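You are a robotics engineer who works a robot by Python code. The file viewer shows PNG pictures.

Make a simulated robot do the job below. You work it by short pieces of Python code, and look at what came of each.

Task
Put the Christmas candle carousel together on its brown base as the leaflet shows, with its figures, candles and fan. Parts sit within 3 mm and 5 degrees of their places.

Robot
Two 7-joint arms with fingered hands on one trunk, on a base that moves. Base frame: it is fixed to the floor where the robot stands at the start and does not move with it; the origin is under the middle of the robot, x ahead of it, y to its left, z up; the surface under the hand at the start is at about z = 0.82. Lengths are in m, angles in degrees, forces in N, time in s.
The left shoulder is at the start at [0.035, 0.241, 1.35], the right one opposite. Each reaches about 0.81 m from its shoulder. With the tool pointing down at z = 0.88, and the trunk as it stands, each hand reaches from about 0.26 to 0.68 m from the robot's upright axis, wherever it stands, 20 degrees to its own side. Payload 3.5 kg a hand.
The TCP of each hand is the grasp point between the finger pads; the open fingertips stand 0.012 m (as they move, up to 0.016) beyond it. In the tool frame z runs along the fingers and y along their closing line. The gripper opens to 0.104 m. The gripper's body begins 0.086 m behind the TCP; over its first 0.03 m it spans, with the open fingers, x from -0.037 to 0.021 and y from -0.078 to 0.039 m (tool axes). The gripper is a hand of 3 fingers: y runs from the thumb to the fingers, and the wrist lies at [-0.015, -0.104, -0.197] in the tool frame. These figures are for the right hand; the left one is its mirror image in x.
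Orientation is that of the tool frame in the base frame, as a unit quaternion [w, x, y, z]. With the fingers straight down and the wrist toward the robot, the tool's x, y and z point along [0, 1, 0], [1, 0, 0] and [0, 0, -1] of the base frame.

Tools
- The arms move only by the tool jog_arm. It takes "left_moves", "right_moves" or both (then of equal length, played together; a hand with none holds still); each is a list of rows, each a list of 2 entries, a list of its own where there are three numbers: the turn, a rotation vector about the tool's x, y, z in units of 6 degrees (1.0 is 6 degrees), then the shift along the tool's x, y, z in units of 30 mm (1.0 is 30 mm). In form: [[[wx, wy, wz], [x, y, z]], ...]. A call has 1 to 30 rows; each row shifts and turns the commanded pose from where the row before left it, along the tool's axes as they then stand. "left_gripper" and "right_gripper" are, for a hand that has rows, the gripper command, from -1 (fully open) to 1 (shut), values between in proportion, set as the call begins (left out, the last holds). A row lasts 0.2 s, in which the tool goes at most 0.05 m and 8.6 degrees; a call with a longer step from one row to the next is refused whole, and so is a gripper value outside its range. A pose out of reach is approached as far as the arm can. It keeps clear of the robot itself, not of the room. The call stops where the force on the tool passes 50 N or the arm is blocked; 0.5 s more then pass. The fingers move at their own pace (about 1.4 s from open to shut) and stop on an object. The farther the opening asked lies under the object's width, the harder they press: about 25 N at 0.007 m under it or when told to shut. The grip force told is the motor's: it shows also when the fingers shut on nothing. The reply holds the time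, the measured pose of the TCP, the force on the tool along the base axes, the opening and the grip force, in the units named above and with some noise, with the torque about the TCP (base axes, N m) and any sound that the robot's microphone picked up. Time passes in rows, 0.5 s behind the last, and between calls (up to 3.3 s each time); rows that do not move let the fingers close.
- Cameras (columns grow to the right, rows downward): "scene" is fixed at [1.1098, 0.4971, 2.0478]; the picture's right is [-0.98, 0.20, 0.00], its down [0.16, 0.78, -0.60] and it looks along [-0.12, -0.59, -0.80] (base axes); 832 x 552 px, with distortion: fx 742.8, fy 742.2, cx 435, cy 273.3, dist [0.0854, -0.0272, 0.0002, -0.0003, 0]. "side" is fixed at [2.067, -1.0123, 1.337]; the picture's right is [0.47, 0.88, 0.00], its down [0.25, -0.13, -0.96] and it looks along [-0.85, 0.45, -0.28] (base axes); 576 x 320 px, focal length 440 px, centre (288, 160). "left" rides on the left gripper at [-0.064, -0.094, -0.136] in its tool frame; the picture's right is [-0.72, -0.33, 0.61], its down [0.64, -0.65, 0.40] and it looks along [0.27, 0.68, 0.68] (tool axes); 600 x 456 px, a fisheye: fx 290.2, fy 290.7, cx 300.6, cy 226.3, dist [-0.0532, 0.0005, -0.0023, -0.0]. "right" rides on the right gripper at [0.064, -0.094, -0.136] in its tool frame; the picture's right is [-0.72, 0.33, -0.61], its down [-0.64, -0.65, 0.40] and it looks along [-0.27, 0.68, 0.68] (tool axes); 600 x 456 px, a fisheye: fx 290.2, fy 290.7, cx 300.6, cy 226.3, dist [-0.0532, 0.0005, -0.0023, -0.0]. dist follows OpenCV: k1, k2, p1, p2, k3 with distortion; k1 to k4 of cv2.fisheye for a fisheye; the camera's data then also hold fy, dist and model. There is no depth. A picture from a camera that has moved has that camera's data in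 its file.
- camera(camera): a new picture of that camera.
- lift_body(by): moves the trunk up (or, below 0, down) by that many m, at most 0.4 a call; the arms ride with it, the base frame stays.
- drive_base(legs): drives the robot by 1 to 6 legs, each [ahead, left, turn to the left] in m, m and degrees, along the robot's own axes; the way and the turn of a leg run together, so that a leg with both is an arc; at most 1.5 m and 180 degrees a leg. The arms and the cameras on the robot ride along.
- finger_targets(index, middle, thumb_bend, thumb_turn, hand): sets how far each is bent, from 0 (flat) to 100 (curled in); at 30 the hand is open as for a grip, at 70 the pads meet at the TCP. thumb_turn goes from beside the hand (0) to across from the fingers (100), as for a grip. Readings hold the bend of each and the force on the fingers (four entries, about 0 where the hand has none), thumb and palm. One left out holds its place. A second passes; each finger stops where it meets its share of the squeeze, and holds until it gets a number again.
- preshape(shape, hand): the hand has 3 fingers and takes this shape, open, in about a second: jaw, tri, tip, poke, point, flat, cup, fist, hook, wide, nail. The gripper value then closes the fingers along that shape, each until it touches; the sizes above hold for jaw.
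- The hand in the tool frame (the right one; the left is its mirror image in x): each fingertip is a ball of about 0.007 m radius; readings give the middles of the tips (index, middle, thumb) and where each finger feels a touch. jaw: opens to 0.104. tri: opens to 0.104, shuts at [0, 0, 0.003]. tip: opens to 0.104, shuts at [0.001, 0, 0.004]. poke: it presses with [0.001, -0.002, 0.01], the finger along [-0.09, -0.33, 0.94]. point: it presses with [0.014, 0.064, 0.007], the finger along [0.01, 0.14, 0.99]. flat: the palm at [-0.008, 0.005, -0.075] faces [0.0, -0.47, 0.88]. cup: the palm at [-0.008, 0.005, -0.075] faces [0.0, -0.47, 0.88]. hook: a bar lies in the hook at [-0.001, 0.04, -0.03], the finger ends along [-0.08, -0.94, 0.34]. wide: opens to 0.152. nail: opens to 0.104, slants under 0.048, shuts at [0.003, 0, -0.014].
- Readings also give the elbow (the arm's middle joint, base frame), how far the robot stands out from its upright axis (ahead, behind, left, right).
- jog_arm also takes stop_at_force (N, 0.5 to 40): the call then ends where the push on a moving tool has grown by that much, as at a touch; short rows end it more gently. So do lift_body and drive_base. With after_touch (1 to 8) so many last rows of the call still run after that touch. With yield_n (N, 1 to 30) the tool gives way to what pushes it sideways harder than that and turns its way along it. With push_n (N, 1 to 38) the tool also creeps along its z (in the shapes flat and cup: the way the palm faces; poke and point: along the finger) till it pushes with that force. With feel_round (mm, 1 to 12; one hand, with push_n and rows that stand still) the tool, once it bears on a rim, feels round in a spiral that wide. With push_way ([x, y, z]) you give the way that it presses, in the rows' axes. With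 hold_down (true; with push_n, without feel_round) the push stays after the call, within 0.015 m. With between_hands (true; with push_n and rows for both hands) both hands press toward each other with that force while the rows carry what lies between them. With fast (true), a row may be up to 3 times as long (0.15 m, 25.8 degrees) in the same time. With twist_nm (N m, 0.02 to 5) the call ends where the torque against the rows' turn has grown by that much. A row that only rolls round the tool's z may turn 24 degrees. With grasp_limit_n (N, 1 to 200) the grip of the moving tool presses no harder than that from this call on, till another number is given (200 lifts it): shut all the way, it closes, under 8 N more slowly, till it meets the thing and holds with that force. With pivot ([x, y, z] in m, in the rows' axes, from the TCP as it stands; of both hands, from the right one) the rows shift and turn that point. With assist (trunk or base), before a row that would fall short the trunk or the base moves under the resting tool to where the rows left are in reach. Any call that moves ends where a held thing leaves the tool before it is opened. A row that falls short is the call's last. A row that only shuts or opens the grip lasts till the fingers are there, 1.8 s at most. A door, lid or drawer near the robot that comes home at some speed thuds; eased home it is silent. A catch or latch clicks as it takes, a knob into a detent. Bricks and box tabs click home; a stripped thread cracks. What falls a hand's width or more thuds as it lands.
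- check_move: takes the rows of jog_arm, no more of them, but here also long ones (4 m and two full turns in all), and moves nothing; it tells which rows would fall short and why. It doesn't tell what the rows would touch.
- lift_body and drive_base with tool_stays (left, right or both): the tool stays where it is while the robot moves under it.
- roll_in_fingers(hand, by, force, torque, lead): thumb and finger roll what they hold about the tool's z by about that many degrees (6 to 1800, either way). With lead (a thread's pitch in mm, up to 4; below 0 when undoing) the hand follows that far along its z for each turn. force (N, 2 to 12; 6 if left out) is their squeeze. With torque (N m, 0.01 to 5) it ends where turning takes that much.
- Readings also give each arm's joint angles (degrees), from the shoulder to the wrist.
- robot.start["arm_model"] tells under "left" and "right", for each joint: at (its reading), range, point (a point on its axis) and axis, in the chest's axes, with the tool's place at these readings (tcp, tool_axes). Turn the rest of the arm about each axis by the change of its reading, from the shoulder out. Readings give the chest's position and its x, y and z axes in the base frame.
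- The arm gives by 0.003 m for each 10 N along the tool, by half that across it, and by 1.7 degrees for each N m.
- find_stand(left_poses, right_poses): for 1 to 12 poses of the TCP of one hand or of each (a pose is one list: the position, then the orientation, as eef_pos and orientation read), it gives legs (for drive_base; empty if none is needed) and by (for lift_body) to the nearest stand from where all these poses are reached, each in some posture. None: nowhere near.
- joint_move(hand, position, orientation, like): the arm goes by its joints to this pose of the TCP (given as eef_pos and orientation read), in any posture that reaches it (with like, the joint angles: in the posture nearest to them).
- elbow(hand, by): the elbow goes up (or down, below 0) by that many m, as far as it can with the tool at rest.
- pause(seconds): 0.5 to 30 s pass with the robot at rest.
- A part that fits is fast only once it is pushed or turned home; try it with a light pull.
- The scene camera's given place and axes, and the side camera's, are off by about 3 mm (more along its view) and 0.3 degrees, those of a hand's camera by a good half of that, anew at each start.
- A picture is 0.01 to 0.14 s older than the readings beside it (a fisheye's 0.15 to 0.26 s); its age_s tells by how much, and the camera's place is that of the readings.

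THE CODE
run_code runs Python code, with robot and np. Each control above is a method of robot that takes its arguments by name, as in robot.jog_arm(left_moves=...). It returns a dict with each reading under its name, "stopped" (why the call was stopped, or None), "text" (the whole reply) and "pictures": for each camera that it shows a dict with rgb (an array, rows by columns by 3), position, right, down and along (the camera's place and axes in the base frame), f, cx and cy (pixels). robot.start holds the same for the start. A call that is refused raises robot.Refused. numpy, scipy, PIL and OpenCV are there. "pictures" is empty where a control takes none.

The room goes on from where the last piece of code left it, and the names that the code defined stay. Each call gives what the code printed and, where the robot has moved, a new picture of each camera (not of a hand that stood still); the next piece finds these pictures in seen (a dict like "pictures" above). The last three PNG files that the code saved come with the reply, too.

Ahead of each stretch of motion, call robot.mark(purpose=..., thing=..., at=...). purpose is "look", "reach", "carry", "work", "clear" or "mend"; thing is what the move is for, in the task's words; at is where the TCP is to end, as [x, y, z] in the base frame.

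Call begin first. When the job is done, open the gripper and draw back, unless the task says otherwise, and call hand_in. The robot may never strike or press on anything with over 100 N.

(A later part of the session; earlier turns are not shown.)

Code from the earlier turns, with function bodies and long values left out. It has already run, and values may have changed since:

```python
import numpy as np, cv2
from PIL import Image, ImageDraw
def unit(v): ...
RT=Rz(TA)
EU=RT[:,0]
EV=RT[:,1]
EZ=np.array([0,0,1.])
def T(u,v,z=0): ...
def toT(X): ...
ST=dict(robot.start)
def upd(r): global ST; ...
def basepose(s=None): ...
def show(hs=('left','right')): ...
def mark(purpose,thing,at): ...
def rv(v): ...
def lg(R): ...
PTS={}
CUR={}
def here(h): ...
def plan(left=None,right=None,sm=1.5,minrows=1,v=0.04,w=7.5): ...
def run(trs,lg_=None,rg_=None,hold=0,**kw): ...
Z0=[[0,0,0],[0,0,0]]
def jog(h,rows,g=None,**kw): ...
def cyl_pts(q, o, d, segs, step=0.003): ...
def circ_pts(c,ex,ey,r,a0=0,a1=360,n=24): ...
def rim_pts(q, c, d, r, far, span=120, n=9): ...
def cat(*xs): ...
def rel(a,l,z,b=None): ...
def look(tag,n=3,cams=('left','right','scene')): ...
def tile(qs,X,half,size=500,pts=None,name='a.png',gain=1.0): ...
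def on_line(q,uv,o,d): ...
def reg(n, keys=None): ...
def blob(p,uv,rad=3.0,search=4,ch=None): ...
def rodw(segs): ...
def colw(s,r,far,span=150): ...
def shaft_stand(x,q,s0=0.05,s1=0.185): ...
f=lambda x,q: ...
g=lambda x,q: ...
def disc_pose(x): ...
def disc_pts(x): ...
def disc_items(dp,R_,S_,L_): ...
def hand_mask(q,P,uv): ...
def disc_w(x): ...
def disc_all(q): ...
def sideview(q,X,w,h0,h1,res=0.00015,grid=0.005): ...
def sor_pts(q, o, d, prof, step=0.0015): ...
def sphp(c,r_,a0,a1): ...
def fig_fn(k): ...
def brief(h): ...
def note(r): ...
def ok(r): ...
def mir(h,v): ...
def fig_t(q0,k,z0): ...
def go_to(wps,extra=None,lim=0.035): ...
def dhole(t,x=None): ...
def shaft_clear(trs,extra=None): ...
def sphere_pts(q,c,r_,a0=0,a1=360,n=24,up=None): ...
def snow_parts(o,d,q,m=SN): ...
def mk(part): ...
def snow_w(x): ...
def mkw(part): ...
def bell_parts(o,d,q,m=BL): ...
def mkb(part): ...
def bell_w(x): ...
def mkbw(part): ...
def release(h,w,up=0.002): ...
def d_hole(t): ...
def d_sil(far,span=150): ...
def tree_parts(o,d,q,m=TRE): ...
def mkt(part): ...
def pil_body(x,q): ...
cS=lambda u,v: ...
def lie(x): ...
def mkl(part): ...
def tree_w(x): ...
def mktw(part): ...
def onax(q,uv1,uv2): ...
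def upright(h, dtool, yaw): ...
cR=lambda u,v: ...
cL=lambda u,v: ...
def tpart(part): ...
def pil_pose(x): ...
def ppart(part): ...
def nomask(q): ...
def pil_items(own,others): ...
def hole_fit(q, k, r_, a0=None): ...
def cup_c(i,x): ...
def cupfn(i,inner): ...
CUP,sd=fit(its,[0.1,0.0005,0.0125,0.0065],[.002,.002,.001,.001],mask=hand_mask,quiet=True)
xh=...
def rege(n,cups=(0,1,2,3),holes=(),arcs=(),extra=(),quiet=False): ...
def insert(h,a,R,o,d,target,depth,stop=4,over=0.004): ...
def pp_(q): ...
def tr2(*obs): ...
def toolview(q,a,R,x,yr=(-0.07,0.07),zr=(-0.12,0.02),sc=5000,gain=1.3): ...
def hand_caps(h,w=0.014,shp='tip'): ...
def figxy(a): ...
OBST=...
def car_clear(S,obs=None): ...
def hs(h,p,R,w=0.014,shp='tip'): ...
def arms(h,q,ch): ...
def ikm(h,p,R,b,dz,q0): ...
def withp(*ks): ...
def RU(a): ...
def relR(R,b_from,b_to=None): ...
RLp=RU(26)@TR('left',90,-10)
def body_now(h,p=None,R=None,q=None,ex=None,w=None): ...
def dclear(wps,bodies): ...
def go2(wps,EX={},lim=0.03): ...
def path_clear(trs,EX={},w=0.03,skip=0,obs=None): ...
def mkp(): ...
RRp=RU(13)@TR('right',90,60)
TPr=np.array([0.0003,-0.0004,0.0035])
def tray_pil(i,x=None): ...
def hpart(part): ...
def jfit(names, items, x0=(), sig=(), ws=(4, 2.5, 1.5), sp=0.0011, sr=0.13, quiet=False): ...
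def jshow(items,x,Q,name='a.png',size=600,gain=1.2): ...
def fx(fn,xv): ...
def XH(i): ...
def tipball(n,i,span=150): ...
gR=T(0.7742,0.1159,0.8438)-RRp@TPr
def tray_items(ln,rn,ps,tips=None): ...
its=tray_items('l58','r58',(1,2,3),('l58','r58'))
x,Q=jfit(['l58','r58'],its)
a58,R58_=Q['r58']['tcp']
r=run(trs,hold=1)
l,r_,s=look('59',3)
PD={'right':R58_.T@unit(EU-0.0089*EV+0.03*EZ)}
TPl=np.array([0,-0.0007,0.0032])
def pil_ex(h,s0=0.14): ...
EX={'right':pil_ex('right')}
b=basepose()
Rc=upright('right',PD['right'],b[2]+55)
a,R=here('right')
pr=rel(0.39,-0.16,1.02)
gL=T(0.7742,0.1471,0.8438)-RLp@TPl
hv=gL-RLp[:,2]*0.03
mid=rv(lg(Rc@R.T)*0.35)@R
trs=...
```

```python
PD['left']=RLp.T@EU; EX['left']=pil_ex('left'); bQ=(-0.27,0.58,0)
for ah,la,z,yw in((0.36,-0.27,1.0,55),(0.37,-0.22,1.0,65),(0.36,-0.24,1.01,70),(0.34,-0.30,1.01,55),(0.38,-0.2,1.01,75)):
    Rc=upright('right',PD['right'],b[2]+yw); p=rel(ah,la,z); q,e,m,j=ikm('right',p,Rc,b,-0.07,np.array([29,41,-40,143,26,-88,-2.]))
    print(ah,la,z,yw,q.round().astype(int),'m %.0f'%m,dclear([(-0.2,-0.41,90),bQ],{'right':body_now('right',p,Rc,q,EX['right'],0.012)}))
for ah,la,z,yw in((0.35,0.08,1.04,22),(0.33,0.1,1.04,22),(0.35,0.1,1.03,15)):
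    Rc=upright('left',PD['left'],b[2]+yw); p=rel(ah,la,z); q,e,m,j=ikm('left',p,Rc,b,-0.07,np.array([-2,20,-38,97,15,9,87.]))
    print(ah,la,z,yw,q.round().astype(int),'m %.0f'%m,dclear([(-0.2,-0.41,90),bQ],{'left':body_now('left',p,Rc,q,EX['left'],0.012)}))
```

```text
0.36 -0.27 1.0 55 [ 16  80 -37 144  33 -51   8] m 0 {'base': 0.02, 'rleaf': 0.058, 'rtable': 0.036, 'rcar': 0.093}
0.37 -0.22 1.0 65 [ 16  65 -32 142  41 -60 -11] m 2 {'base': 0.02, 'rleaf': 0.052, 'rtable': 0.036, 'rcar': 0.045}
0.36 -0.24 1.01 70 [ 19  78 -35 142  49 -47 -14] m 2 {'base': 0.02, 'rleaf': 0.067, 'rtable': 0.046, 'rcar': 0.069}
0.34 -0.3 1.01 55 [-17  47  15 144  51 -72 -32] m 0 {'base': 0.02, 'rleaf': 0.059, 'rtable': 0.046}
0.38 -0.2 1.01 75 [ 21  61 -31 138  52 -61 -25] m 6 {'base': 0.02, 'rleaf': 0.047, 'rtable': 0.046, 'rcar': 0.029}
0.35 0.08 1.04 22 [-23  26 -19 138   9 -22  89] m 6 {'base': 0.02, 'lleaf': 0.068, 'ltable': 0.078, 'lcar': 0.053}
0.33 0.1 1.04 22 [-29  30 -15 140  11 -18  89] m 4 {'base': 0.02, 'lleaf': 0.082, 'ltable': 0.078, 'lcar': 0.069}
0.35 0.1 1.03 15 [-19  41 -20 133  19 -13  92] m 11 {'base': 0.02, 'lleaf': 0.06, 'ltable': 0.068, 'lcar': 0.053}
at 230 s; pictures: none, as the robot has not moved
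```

```python
for dz in(-0.03,0.0,0.03):
    print('dz',dz)
    for tag,h,p,R,bb,q0 in(('pickL','left',gL,RLp,b,[23,6,-64,94,-42,-80,67]),('carryR','right',rel(0.37,-0.2,1.0),upright('right',PD['right'],b[2]+55),b,[29,41,-40,140,26,-88,-2]),
        ('bp1','right',PTS['bp1']+0.118*EZ,upright('right',PD['right'],60),bQ,[38,22,-41,101,23,-70,-19]),('bp3','left',PTS['bp3']+0.118*EZ,upright('left',PD['left'],25),bQ,[-2,20,-38,97,15,9,87]),
        ('bp4','left',PTS['bp4']+0.118*EZ,upright('left',PD['left'],30),(-0.27,0.5,0),[-2,20,-38,97,15,9,87]),('pickL3','left',T(0.7745,0.178,0.844),RLp,(0.88,-0.31,90),[23,6,-64,94,-42,-80,67])):
        q,e,m,j=ikm(h,p,R,bb,dz,np.array(q0,float)); print('  ',tag,'%.4f'%e,q.round().astype(int),'m %.0f j%d'%(m,j))
```

```text
dz -0.03
   pickL 0.0000 [ 23   3 -65  76 -44 -70  78] m 26 j2
   carryR 0.0000 [ 14  53 -38 140  21 -69  -1] m 4 j4
   bp1 0.0000 [ 37  22 -43  95  27 -63 -25] m 45 j2
   bp3 0.0000 [-14   8 -26 106   4  -6  80] m 31 j2
   bp4 0.0000 [-15  -8 -24 100  -4  -5  73] m 15 j2
   pickL3 0.0000 [ 22  17 -62  85 -40 -63  77] m 40 j2
dz 0.0
   pickL 0.0000 [ 23   2 -67  68 -47 -66  84] m 25 j2
   carryR 0.0000 [ 11  52 -40 136  17 -64  -1] m 8 j4
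   bp1 0.0000 [ 35  21 -44  91  25 -58 -25] m 44 j2
   bp3 0.0000 [-13   8 -26  99   6   0  78] m 31 j2
   bp4 0.0000 [-14  -8 -23  93   0   1  71] m 15 j2
   pickL3 0.0000 [ 22  15 -63  78 -43 -60  83] m 38 j2
dz 0.03
   pickL 0.0000 [ 24  -1 -68  58 -49 -62  91] m 22 j2
   carryR 0.0000 [  8  51 -42 132  13 -59  -1] m 12 j4
   bp1 0.0000 [ 33  20 -45  87  24 -53 -26] m 43 j2
   bp3 0.0000 [-11   8 -27  92   8   6  77] m 31 j2
   bp4 0.0000 [-12  -7 -23  85   3   7  69] m 16 j2
   pickL3 0.0000 [ 22  12 -65  69 -47 -57  89] m 35 j2
at 230 s; pictures: none, as the robot has not moved
```

```python
mark('carry','pillar',rel(0.37,-0.2,1.01))
r=upd(robot.lift_body(by=0.07,tool_stays='left')); CUR.clear(); note(r); ok(r); show()
Rc=upright('right',PD['right'],b[2]+55); a,R=here('right'); pr=rel(0.37,-0.2,1.01); mid=rv(lg(Rc@R.T)*0.3)@R
EXr={'right':EX['right']}
trs=plan(right=[(T(0.86,0.08,0.99),mid),(pr,Rc)],left=[(here('left')[0]+[0,0,0.002],None,0.0004),(hv-RLp[:,2]*0.04,RLp,0.025),(hv,RLp,0.015)])
path_clear(trs,EXr,0.016)
mark('reach','pillar',gL)
r=run(trs,hold=2); ok(r); show(); brief('right')
l,r_,s=look('60',3)
its=[]
for i in(2,3): its+=[('l60','RB',fx(hpart('body'),XH(i)),1),('l60','GR',fx(hpart('rings'),XH(i)),1),('l60','col',fx(hpart('sh'),XH(i)),1),('l60','RB',fx(hpart('pin'),XH(i)),1),('r60','RB',fx(hpart('body'),XH(i)),1),('r60','GR',fx(hpart('rings'),XH(i)),1)]
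its+=[('r60','B',tipball('l60',0),0,0.7),('r60','B',tipball('l60',2),0,0.7)]
x,Q=jfit(['l60','r60'],its,ws=(5,3,2,1.5)); jshow(its,x,Q,size=750)
```

```text
t 232.3 stop None base [ 0.788 -0.327 89.   ] chest z 1.3519
left [0.7099 0.0745 0.9837] y [0.002 0.901 0.434] z [-0.173  0.427 -0.887] w 0.0161 g 0.0 F [-0.   0.1 -0.2] q [ 15  20 -63 118 -40 -87  61]
right [0.7777 0.11   0.9583] y [-0.006  0.974  0.228] z [-0.863  0.11  -0.492] w 0.0118 g 15.3 F [0.1 0.1 0.4] q [ 10  19 -39  92  61 -15  17]
left ik 0.0000 margin 26 j4 [ 22   3 -66  77 -46 -71  79] table:147 table:147 table:147 table:148 table:148 table:149 table:147 table:137 table:122 table:107 table:92 table:77 table:64 table:52 table:41 table:37
right ik 0.0000 margin 7 j4 [ 13  53 -42 137  18 -65  -1] leaf:94 leaf:103 table:114 table:108 table:101 table:93 table:83 table:74 table:65 table:58 table:52 table:47 table:45 table:44 table:45 table:45
hands 0.023
left miss mm [0.5 0.5 1.8] deg [ 0.3 -0.   0.2]
right miss mm [0.5 0.3 0.8] deg [-0.4  0.  -0.1]
t 235.9 stop None base [ 0.788 -0.327 89.   ] chest z 1.3524
left [0.7805 0.1339 0.8753] y [-0.003  0.896  0.444] z [-0.174  0.437 -0.883] w 0.0161 g 0.1 F [-0.4  0.1 -0.1] q [ 21   3 -66  77 -46 -71  79]
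right [0.9948 0.0394 1.0108] y [-0.808  0.589 -0.006] z [ 0.278  0.372 -0.885] w 0.0118 g 14.7 F [-0.7  0.1  0.4] q [ 14  53 -42 137  19 -65   0]
right w 0.0118 g 14.7 ff [13.3, 0.0, 0.1, 0.0, 13.4, 0.0] tips [[0.0003, 0.011, 0.0025], [-0.0089, -0.0024, -0.0579], [0.0004, -0.0121, 0.0021]] touch [[0.0014, 0.0066, 0.0035], None, [0.0005, -0.0072, 0.0034]] F [ 0.3 -0.3 -0.3]
jfit ['17/58', '23/24', '6/12', '17/18', '16/58', '5/24', '5/58', '2/24', '8/12', '13/18', '30/58', '0/24', '3/12', '0/12']
  l60 [-1.2  2.  -0.1] [-0.15 -0.01  0.08] sd [0.2 0.4 0.2]
  r60 [-0.1  0.2  0.3] [ 0.01 -0.01  0.03] sd [0.6 0.9 0.8]
at 236 s; pictures: scene, right, left, side, a.png
```

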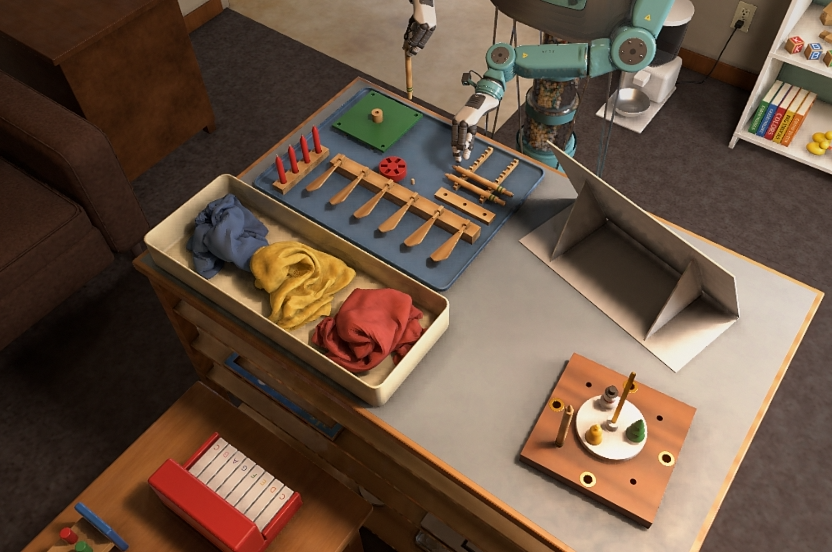

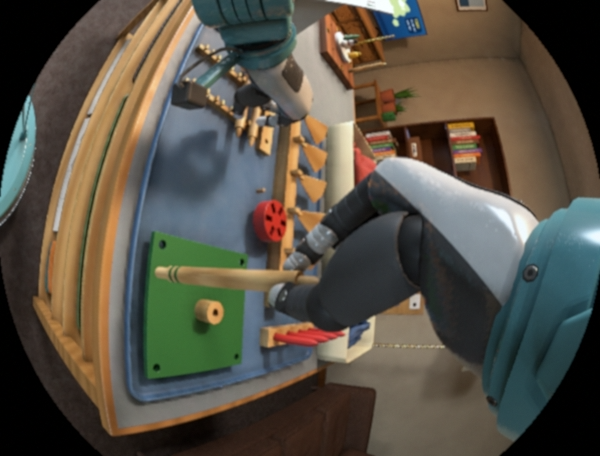

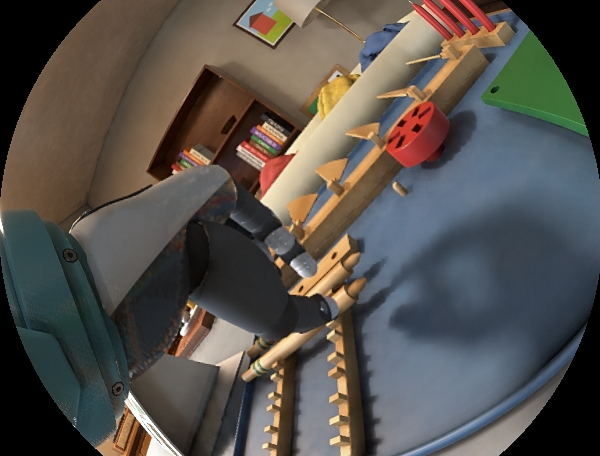

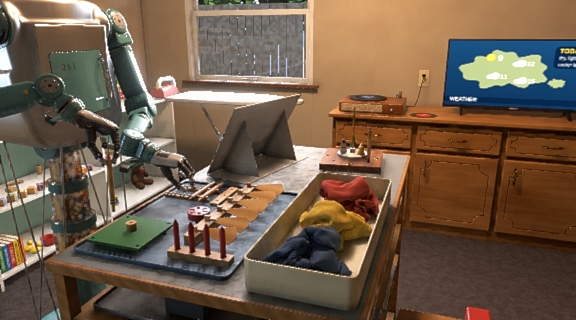

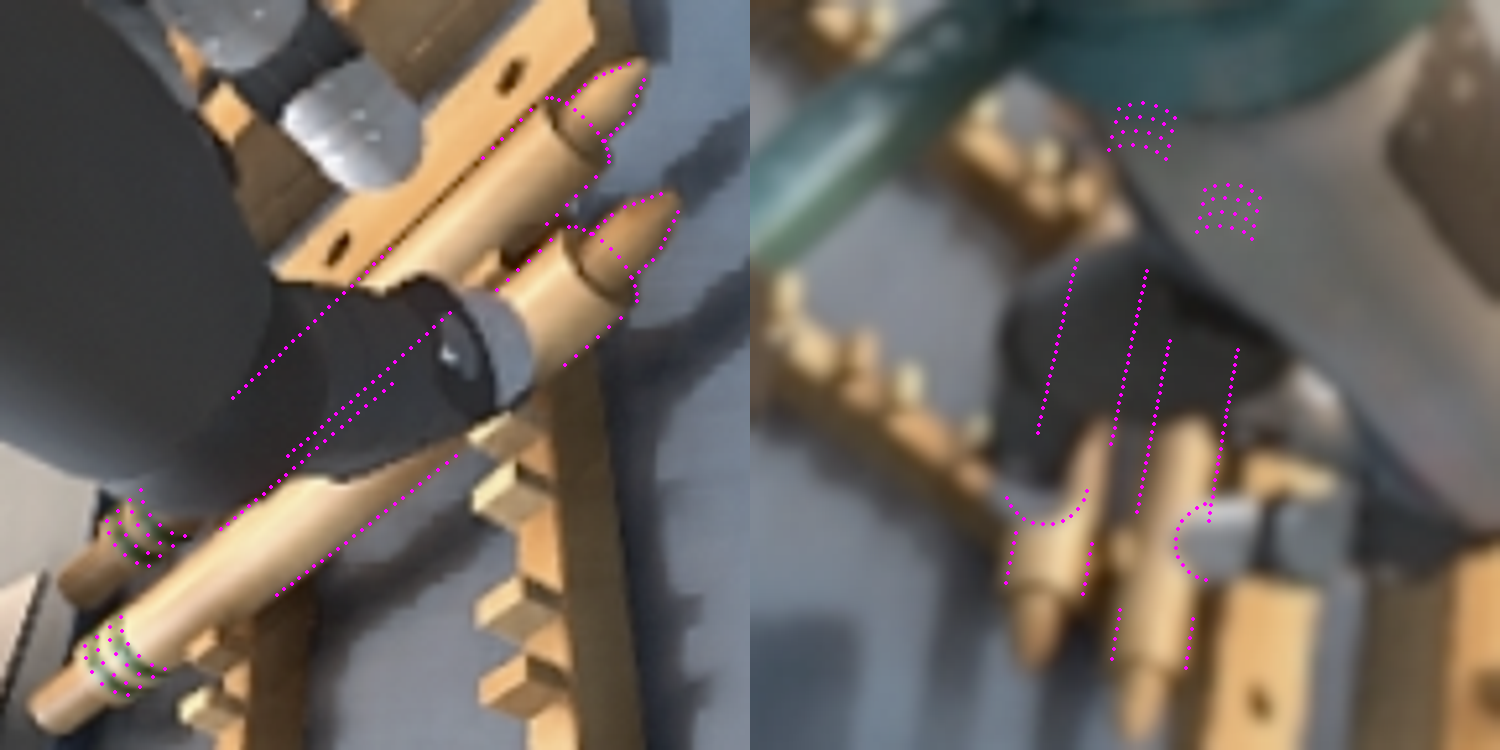

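```python
R60=Q['r60']; CUR['left']=Q['l60']['tcp']; gL=T(0.7740,0.1471,0.8436)-RLp@TPl
trs=plan(left=[(gL-RLp[:,2]*0.012,RLp,0.005),(gL,RLp,0.005)],sm=1)
r=run(trs,hold=1,stop_at_force=3); brief('left')
l,r_,s=look('61',3)
def tl_items(ln,ps):
    its=[]
    for i in ps: its+=[(ln,'RB',fx(hpart('body'),XH(i)),1),(ln,'GR',fx(hpart('rings'),XH(i)),1),(ln,'RB',fx(hpart('pin'),XH(i)),1)]
    return its
def topend(i): return lambda x,q,Q:cyl_pts(q,T(*XH(i)[:3]),unit(EU+XH(i)[3]*EV),[(0.137,0.145,.007,.007),(0.149,0.153,.004,.004),(0.155,0.160,.0036,.0016)],0.0015)
its=tl_items('l61',(2,3))+[('r61','RB',topend(2),0),('r61','RB',topend(3),0)]
x,Q=jfit(['l61','r61'],its); jshow(its+[('r61','B',tipball('l61',0),0,0.7),('r61','B',tipball('l61',2),0,0.7)],x,Q,size=750)
a,R=Q['l61']['tcp']; print('pinch centre',toT(a+R@TPl))
```

```text
left miss mm [ 0.9 -1.8  0.3] deg [-0.4  0.2  0. ]
left w 0.0161 g 0.1 ff [0.1, 0.0, 0.1, 0.0, 0.1, 0.0] tips [[0.0002, 0.0156, 0.0037], [0.0096, -0.0033, -0.0467], [-0.0003, -0.017, 0.0031]] touch None F [-0.2  0.8  0.1]
jfit ['9/58', '24/24', '11/18', '5/58', '0/24', '7/18', '22/26', '23/26']
  l61 [0.5 0.9 1. ] [-0.07  0.01  0.05] sd [0.3 1.  0.3]
  r61 [ 0.  -0.   0.3] [-0.01 -0.01 -0.02] sd [1.  1.  0.8]
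pinch centre [0.7751 0.1461 0.8444]
at 238 s; pictures: scene, left, side, a.png
```

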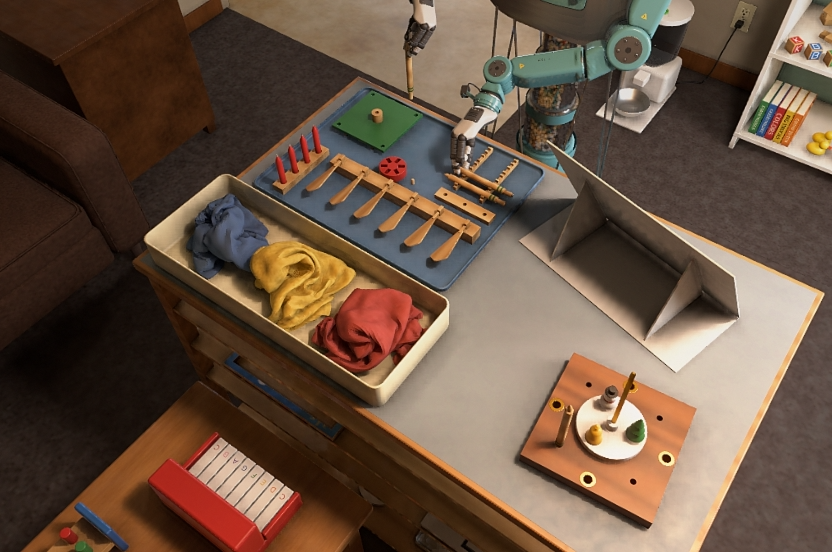

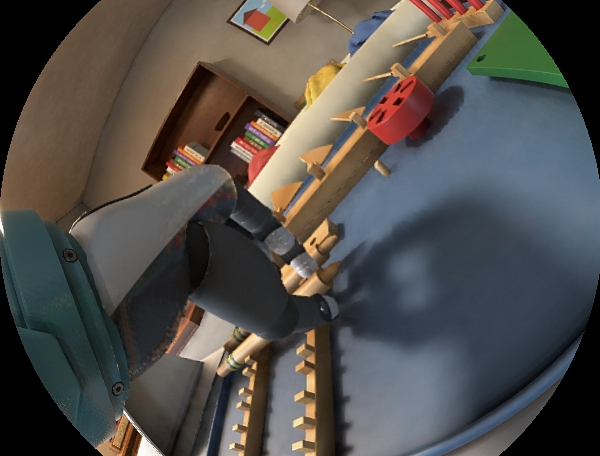

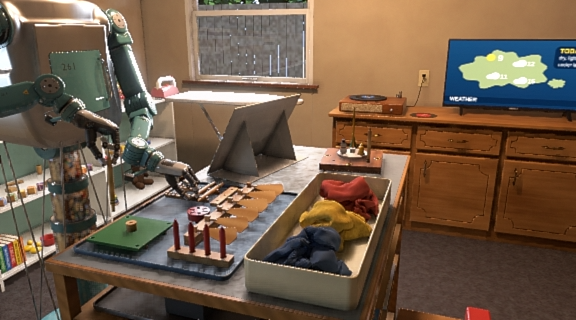

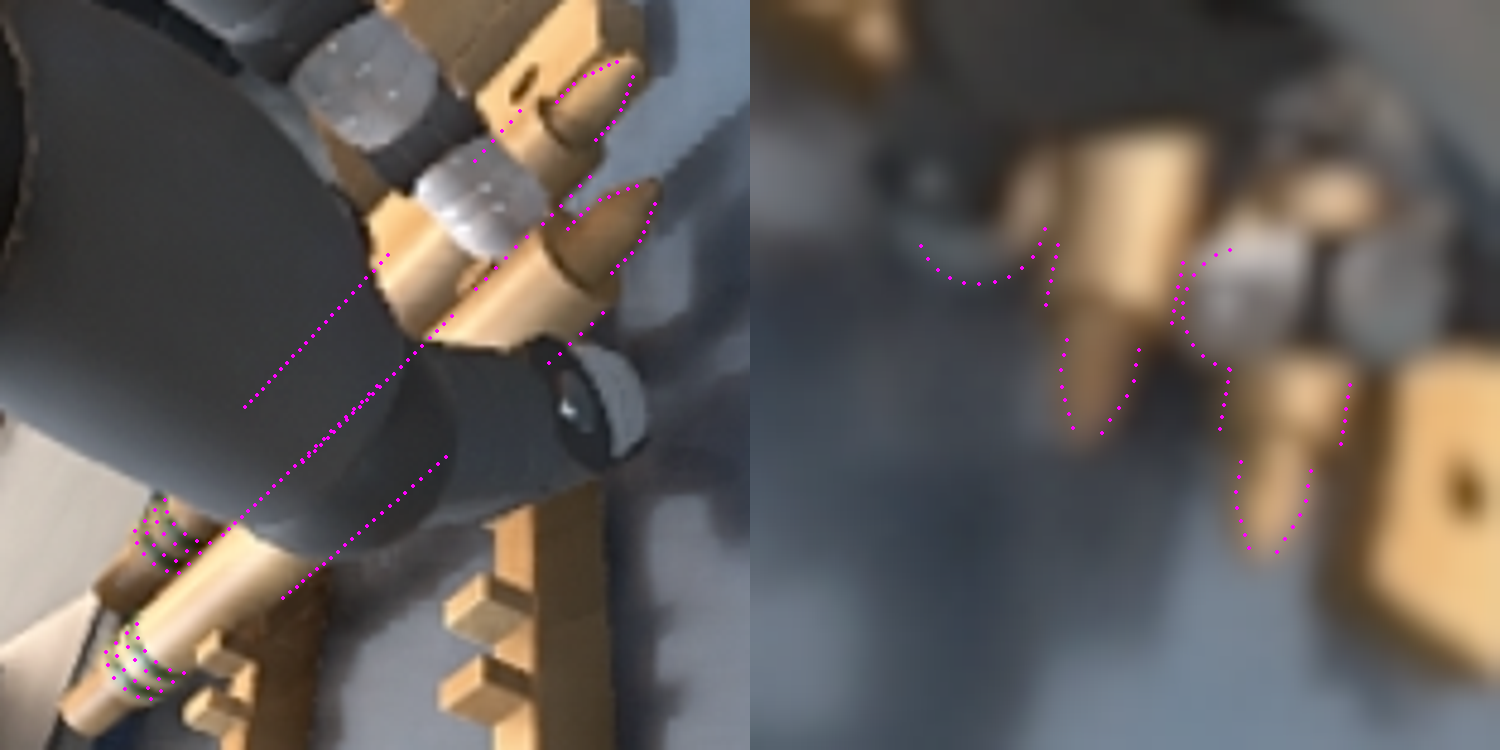

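```python
a61,R61=Q['l61']['tcp']; PD['left']=R61.T@unit(EU-0.005*EV+0.03*EZ); EX['left']=pil_ex('left')
b=basepose(); Rc=upright('left',PD['left'],b[2]+20); pl=rel(0.35,0.09,1.04); mid=rv(lg(Rc@R61.T)*0.4)@R61
def mkp():
    CUR['left']=(a61,R61)
    return plan(left=[(a61+[0,0,0.012],R61,0.006),(a61+[0,0,0.045]-0.008*EV,R61,0.02),(T(0.745,0.085,0.985),mid),(pl,Rc)],sm=1.2)
trs=mkp(); path_clear(trs,EX,0.012)
r=jog('left',[Z0],1.0,grasp_limit_n=15); brief('left'); ok(r)
assert 0.008<ST['left_gripper_width']<0.016
mark('carry','pillar',pl); trs=mkp(); r=run(trs); brief('left'); ok(r)
print(dclear([(-0.2,-0.41,90),bQ],{h:body_now(h,ex=EX[h]) for h in('left','right')}))
```

```text
left ik 0.0000 margin 18 j4 [-21  34 -25 124 -22  -8 123] table:12 table:14 table:20 table:31 table:49 table:58 table:61 table:64 table:68 table:72 table:69 table:65 table:63 table:63 table:65 table:69 table:75 table:78
hands 0.099
left w 0.0102 g 15.3 ff [14.4, 0.0, 0.0, 0.0, 14.5, 0.1] tips [[-0.0016, 0.0109, 0.0041], [0.0091, -0.0031, -0.0518], [0.0002, -0.0123, 0.0033]] touch [[-0.0007, 0.0067, 0.0029], None, [-0.0004, -0.0065, 0.0039]] F [-0.1  0.  -0.1]
left miss mm [-1.4 -0.1 -1.3] deg [ 0.2 -0.2  0. ]
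left w 0.0097 g 15.4 ff [13.4, 0.0, 0.0, 0.0, 13.4, 0.0] tips [[-0.0016, 0.0109, 0.0041], [0.0088, -0.0033, -0.0578], [-0.0003, -0.011, 0.0032]] touch [[-0.0003, 0.007, 0.0043], None, [0.0004, -0.0064, 0.0031]] F [ 0.8  0.1 -0.6]
{'base': 0.02, 'lleaf': 0.064, 'ltable': 0.077, 'lcar': 0.056, 'rleaf': 0.057, 'rtable': 0.047, 'rcar': 0.035}
at 243 s; pictures: scene, left, side
```

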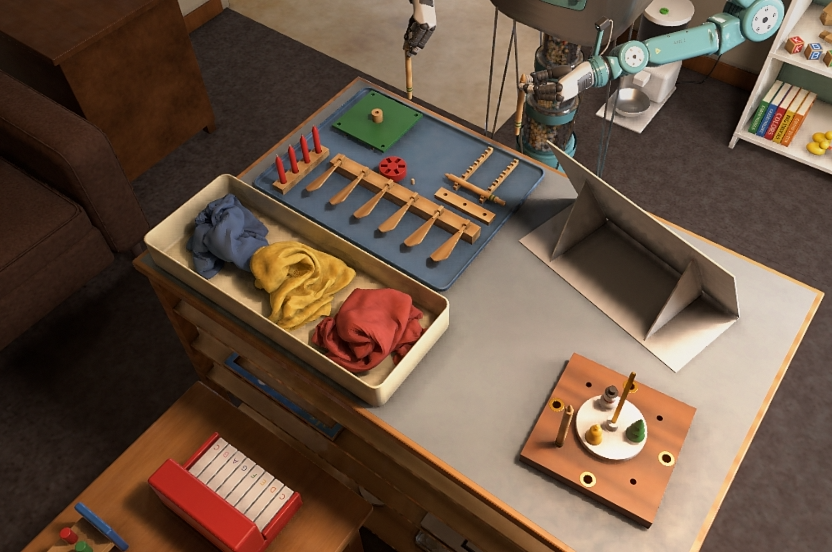

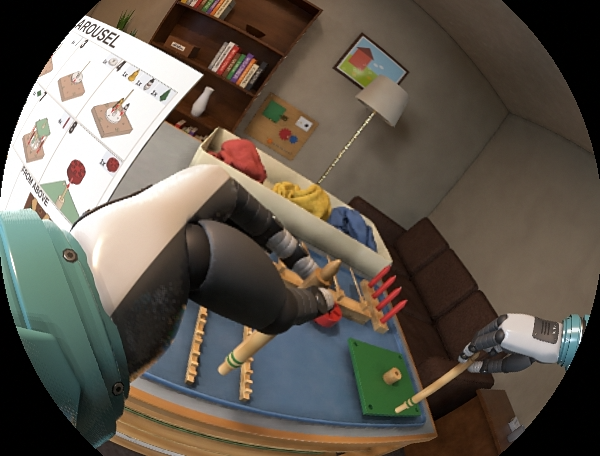

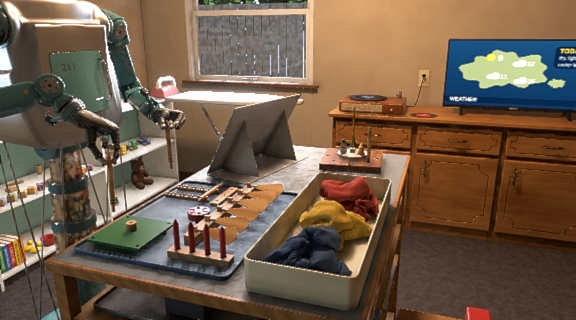

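```python
l,r_,s=look('62',3)
def held(n,h,part):
    # x: [offset along pillar, sideways x2, tilt x2] of a pillar held in hand h (view n); index by hand
    k=0 if h=='left' else 5
    def fn(x,q,Q):
        a,R=Q[n]['tcp']; o,d=held_pose(h,x[k:k+5]); o=a+R@o; d=R@d
        if part=='ten': return cyl_pts(q,o,d,[(0.003,0.017,.005,.005)],0.0015)
        if part=='low': return cyl_pts(q,o,d,[(0.041,0.075,.007,.007)],0.002)
        if part=='up': return cyl_pts(q,o,d,[(0.078,0.125,.007,.007)],0.003)
        if part=='pin': return cyl_pts(q,o,d,[(0.149,0.153,.004,.004),(0.155,0.160,.0036,.0016)],0.0012)
        if part=='rings': return cat(*[(lambda P,N,Tn:(P,np.tile(sg*d,(len(P),1)),Tn))(*rim_pts(q,o+s*d,d,0.0071,False,110,6)) for s,sg in((0.0258,-1),(0.0298,1),(0.0342,-1),(0.0382,1))])
    return fn
def held_pose(h,x):
    d0=PD[h]; e1=unit(np.array([0,1.,0])-d0[1]*d0); e2=np.cross(d0,e1); d=unit(d0+x[3]*e1+x[4]*e2); c=np.array([0,-0.0005,0.0035])+x[1]*e1+x[2]*e2
    return c-(0.14+x[0])*d,d
SG5=[0.002,0.0006,0.0012,0.03,0.03]
its=[('l62','col',held('l62','left',p_),1) for p_ in('ten','low','pin')]+[('l62','GR',held('l62','left','rings'),1)]+[('l62','col',held('r62','right',p_),0) for p_ in('ten','low','up')]+[('l62','GR',held('r62','right','rings'),0)]
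its+=[('r62','col',held('r62','right',p_),1) for p_ in('ten','low','up')]+[('r62','GR',held('r62','right','rings'),1)]+[('r62','col',held('l62','left',p_),0) for p_ in('ten','low','up')]+[('r62','GR',held('l62','left','rings'),0)]
XP,Q=jfit(['l62','r62'],its,np.zeros(10),SG5*2,ws=(7,4,2.5,1.5)); jshow(its,XP,Q,size=750); Q62=Q
for h,k in(('left',0),('right',5)): o,d=held_pose(h,XP[k:k+5]); print(h,o,d,(Q[h[0]+'62']['tcp'][1]@d)@RT)
mark('carry','pillar',PTS['bp1']+0.15*EZ)
r=go2([(-0.2,-0.41,90),bQ],EX); show()
```

```text
jfit ['12/20', '19/34', '10/18', '23/24', '20/20', '32/34', '32/32', '20/24', '16/20', '34/34', '29/32', '18/24', '16/20', '26/34', '3/32', '22/24']
  l62 [ 0.2 -0.1  0.4] [ 0.06  0.01 -0.02] sd [0.9 0.9 0.9]
  r62 [-0.2  0.1 -0.4] [-0.02 -0.05 -0.05] sd [0.9 0.9 0.9]
  x [-0.0019  0.0006  0.0009 -0.024  -0.0055 -0.0037 -0.0006  0.0011  0.0305 -0.0056] sd [0.0008 0.0004 0.0005 0.0031 0.0041 0.0008 0.0004 0.0004 0.0028 0.0035]
left [0.1355 0.0021 0.0302] [-0.9797 -0.0143 -0.2001] [ 0.0098 -0.0234  0.9997]
right [ 0.0657 -0.0048  0.1229] [-0.4747  0.0276 -0.8797] [-0.0162  0.0286  0.9995]
{'base': 0.02, 'lleaf': 0.064, 'ltable': 0.077, 'lcar': 0.056, 'rleaf': 0.057, 'rtable': 0.047, 'rcar': 0.035}
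{'cut short': 'leg 2'}
base [-0.281  0.59   0.9  ]
t 253.4 stop None base [-0.281  0.59   0.9  ] chest z 1.3498
left [0.0684 0.6879 1.0399] y [0.931 0.364 0.013] z [ 0.359 -0.911 -0.202] w 0.0097 g 15.0 F [-0.1 -0.5 -0.8] q [-21  35 -25 124 -26  -8 127]
right [0.096  0.3963 1.0103] y [ 0.556  0.831 -0.004] z [ 0.382 -0.26  -0.887] w 0.0104 g 15.2 F [0.7 0.7 0.5] q [ 14  53 -42 137  19 -65   0]
at 253 s; pictures: scene, right, left, side, a.png
```

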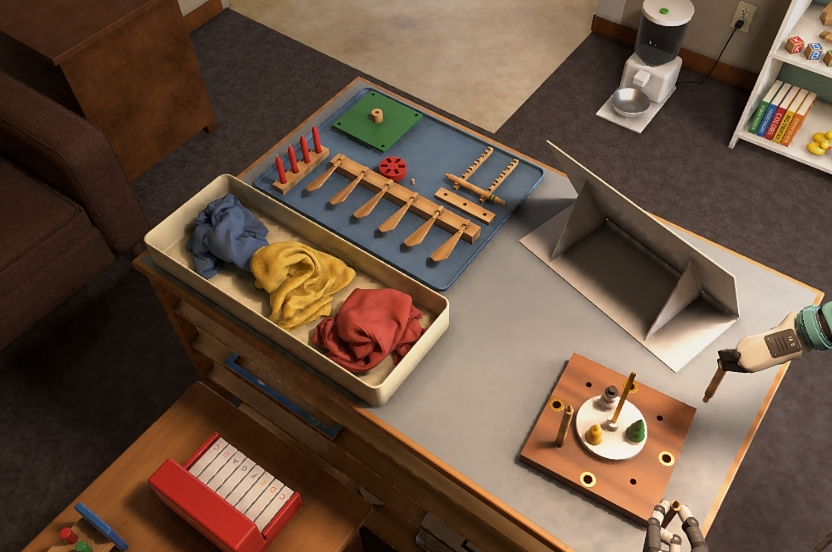

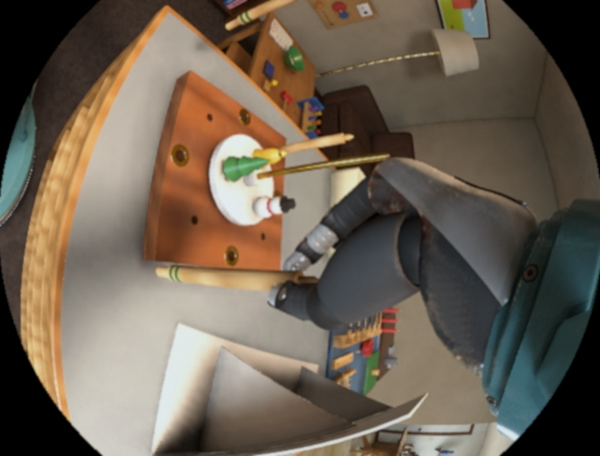

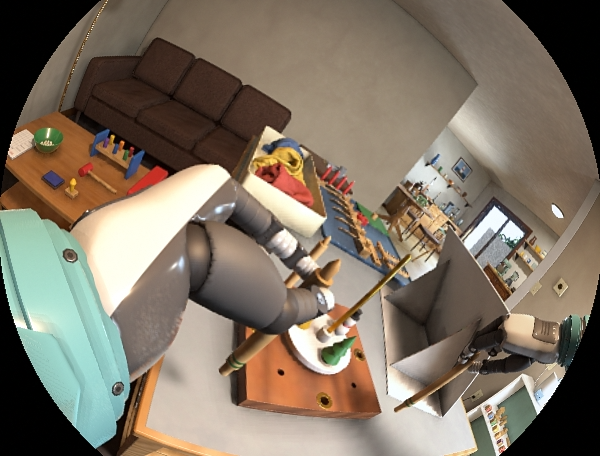

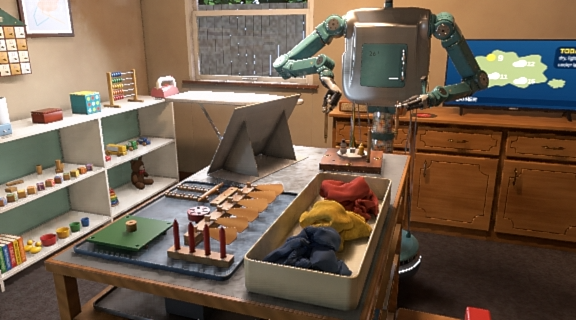

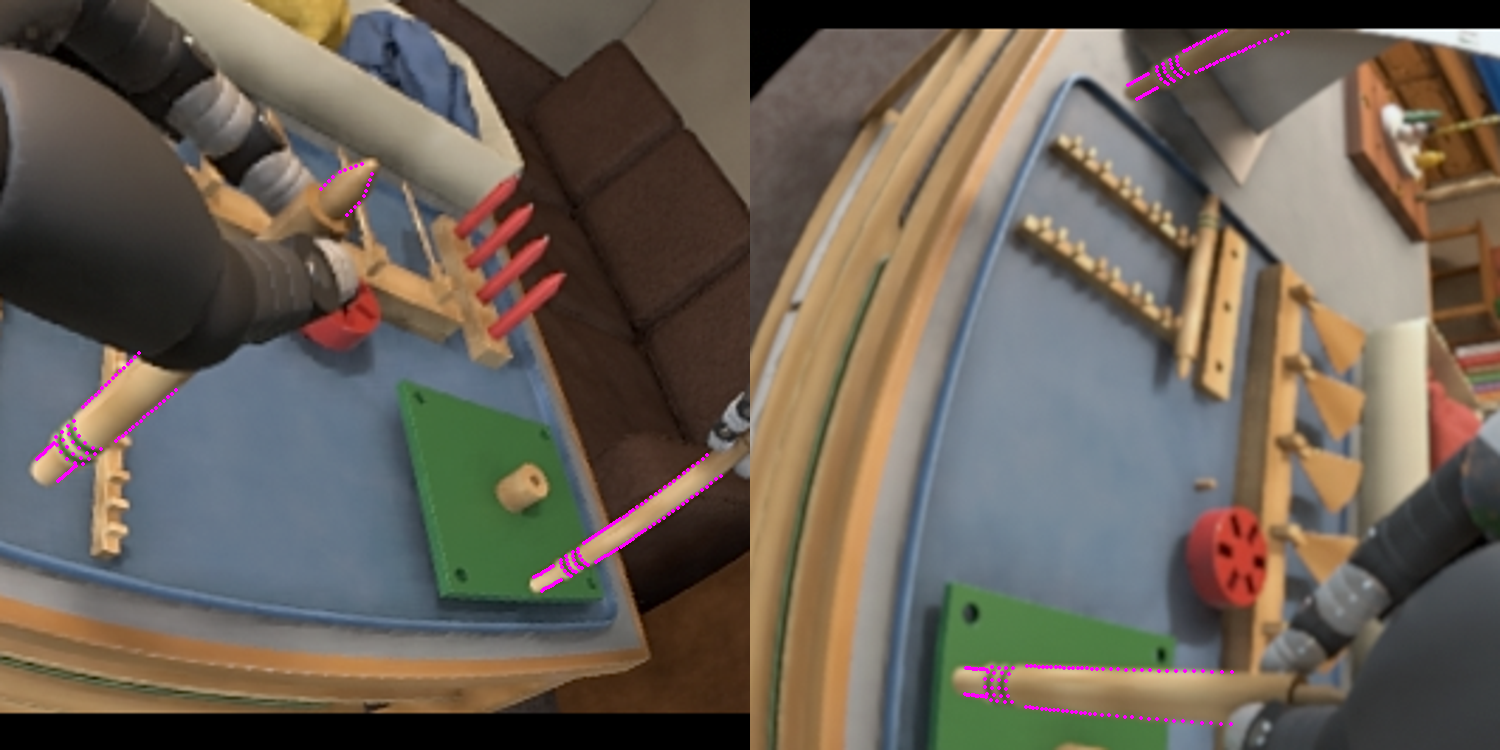

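```python
HP={h:held_pose(h,XP[k:k+5]) for h,k in(('left',0),('right',5))}
EX={h:[(HP[h][0]+s_*HP[h][1],0.007) for s_ in np.linspace(0.007,0.155,9)] for h in HP}
RpR=upright('right',HP['right'][1],60); RpL=upright('left',HP['left'][1],22)
pR=PTS['bp1']+0.006*EZ-RpR@HP['right'][0]; pL=PTS['bp3']+0.006*EZ-RpL@HP['left'][0]; print(toT(pR),toT(pL))
trs=plan(right=[(T(0.22,0.425,1.015),RpR,0.035),(pR+[0,0,0.012],RpR,0.025),(pR,RpR,0.008)],left=[(pL+[0,0,0.02],RpL,0.02),(pL,RpL,0.01)])
OB=dict(OBST); OB.pop('base'); path_clear(trs,EX,0.012,obs=OB)
```

```text
[0.2757 0.4742 0.9947] [0.1304 0.5943 0.9944]
left ik 0.0000 margin 20 j4 [ -5  17 -36 105 -29 -11 123] table:81 table:79 table:76 table:72 table:67 disc:63 disc:45 disc:30 disc:24 disc:24 disc:24
right ik 0.0000 margin 7 j4 [ 40  27 -49  95  30 -56 -19] table:50 table:51 table:52 table:53 disc:46 disc:37 disc:28 disc:24 disc:24 disc:24 disc:24
hands 0.124
at 253 s; pictures: none, as the robot has not moved
```

```python
mark('carry','pillar',pR)
r=run(trs,hold=2); ok(r); show()
l,r_,s63=look('63',3)
def cupit(n,i,m=1): return (n,'col',lambda x,q,Q:circ_pts(cup_c(i,CUP),EU,EV,CUP[2],0,360,24),m)
def holeit(n,k,arc=True,m=0): return (n,'dark',(lambda x,q,Q:rim_pts(q,PTS[k],EZ,xh[0],False,170,14)) if arc else (lambda x,q,Q:circ_pts(PTS[k],EU,EV,xh[0],0,360,20)),m)
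Image.fromarray(np.hstack([l['rgb'].astype(np.uint8),r_['rgb'].astype(np.uint8)])).save('a.png')
def hp_(q):
    Q={'l63':l,'r63':r_}; return np.vstack([held(n,h,p_)(XP,q,Q)[0] for n,h in(('l63','left'),('r63','right')) for p_ in('ten','rings')]+[circ_pts(PTS[k],EU,EV,xh[0],0,360,20)[0] for k in('bp1','bp3')])
tile([r_,l,s63],PTS['bp1']+0.015*EZ,0.03,500,hp_,'b.png',1.3); tile([l,r_,s63],PTS['bp3']+0.015*EZ,0.03,500,hp_,'c.png',1.3)
```

```text
left miss mm [-1.1 -0.1 -0.6] deg [ 0.1  0.2 -0.3]
right miss mm [0.7 0.4 0.5] deg [ 0.1  0.2 -0.1]
t 256.1 stop None base [-0.281  0.59   0.9  ] chest z 1.3516
left [0.1293 0.5942 0.9938] y [ 0.929  0.37  -0.016] z [ 0.359 -0.911 -0.202] w 0.0097 g 15.7 F [0.5 0.9 0.2] q [ -5  17 -36 104 -27 -10 120]
right [0.2764 0.4747 0.9952] y [0.501 0.865 0.027] z [ 0.421 -0.216 -0.881] w 0.0104 g 14.5 F [ 0.7  0.  -0.1] q [ 40  27 -49  95  30 -56 -19]
tile r63 (np.int64(129), np.int64(240)) 7.576
tile l63 (np.int64(299), np.int64(284)) 11.905
tile s63 (np.int64(573), np.int64(363)) 14.706
tile l63 (np.int64(194), np.int64(334)) 7.812
tile r63 (np.int64(53), np.int64(53)) 8.929
tile s63 (np.int64(615), np.int64(458)) 12.5
at 256 s; pictures: scene, right, left, side, a.png, b.png, c.png
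```

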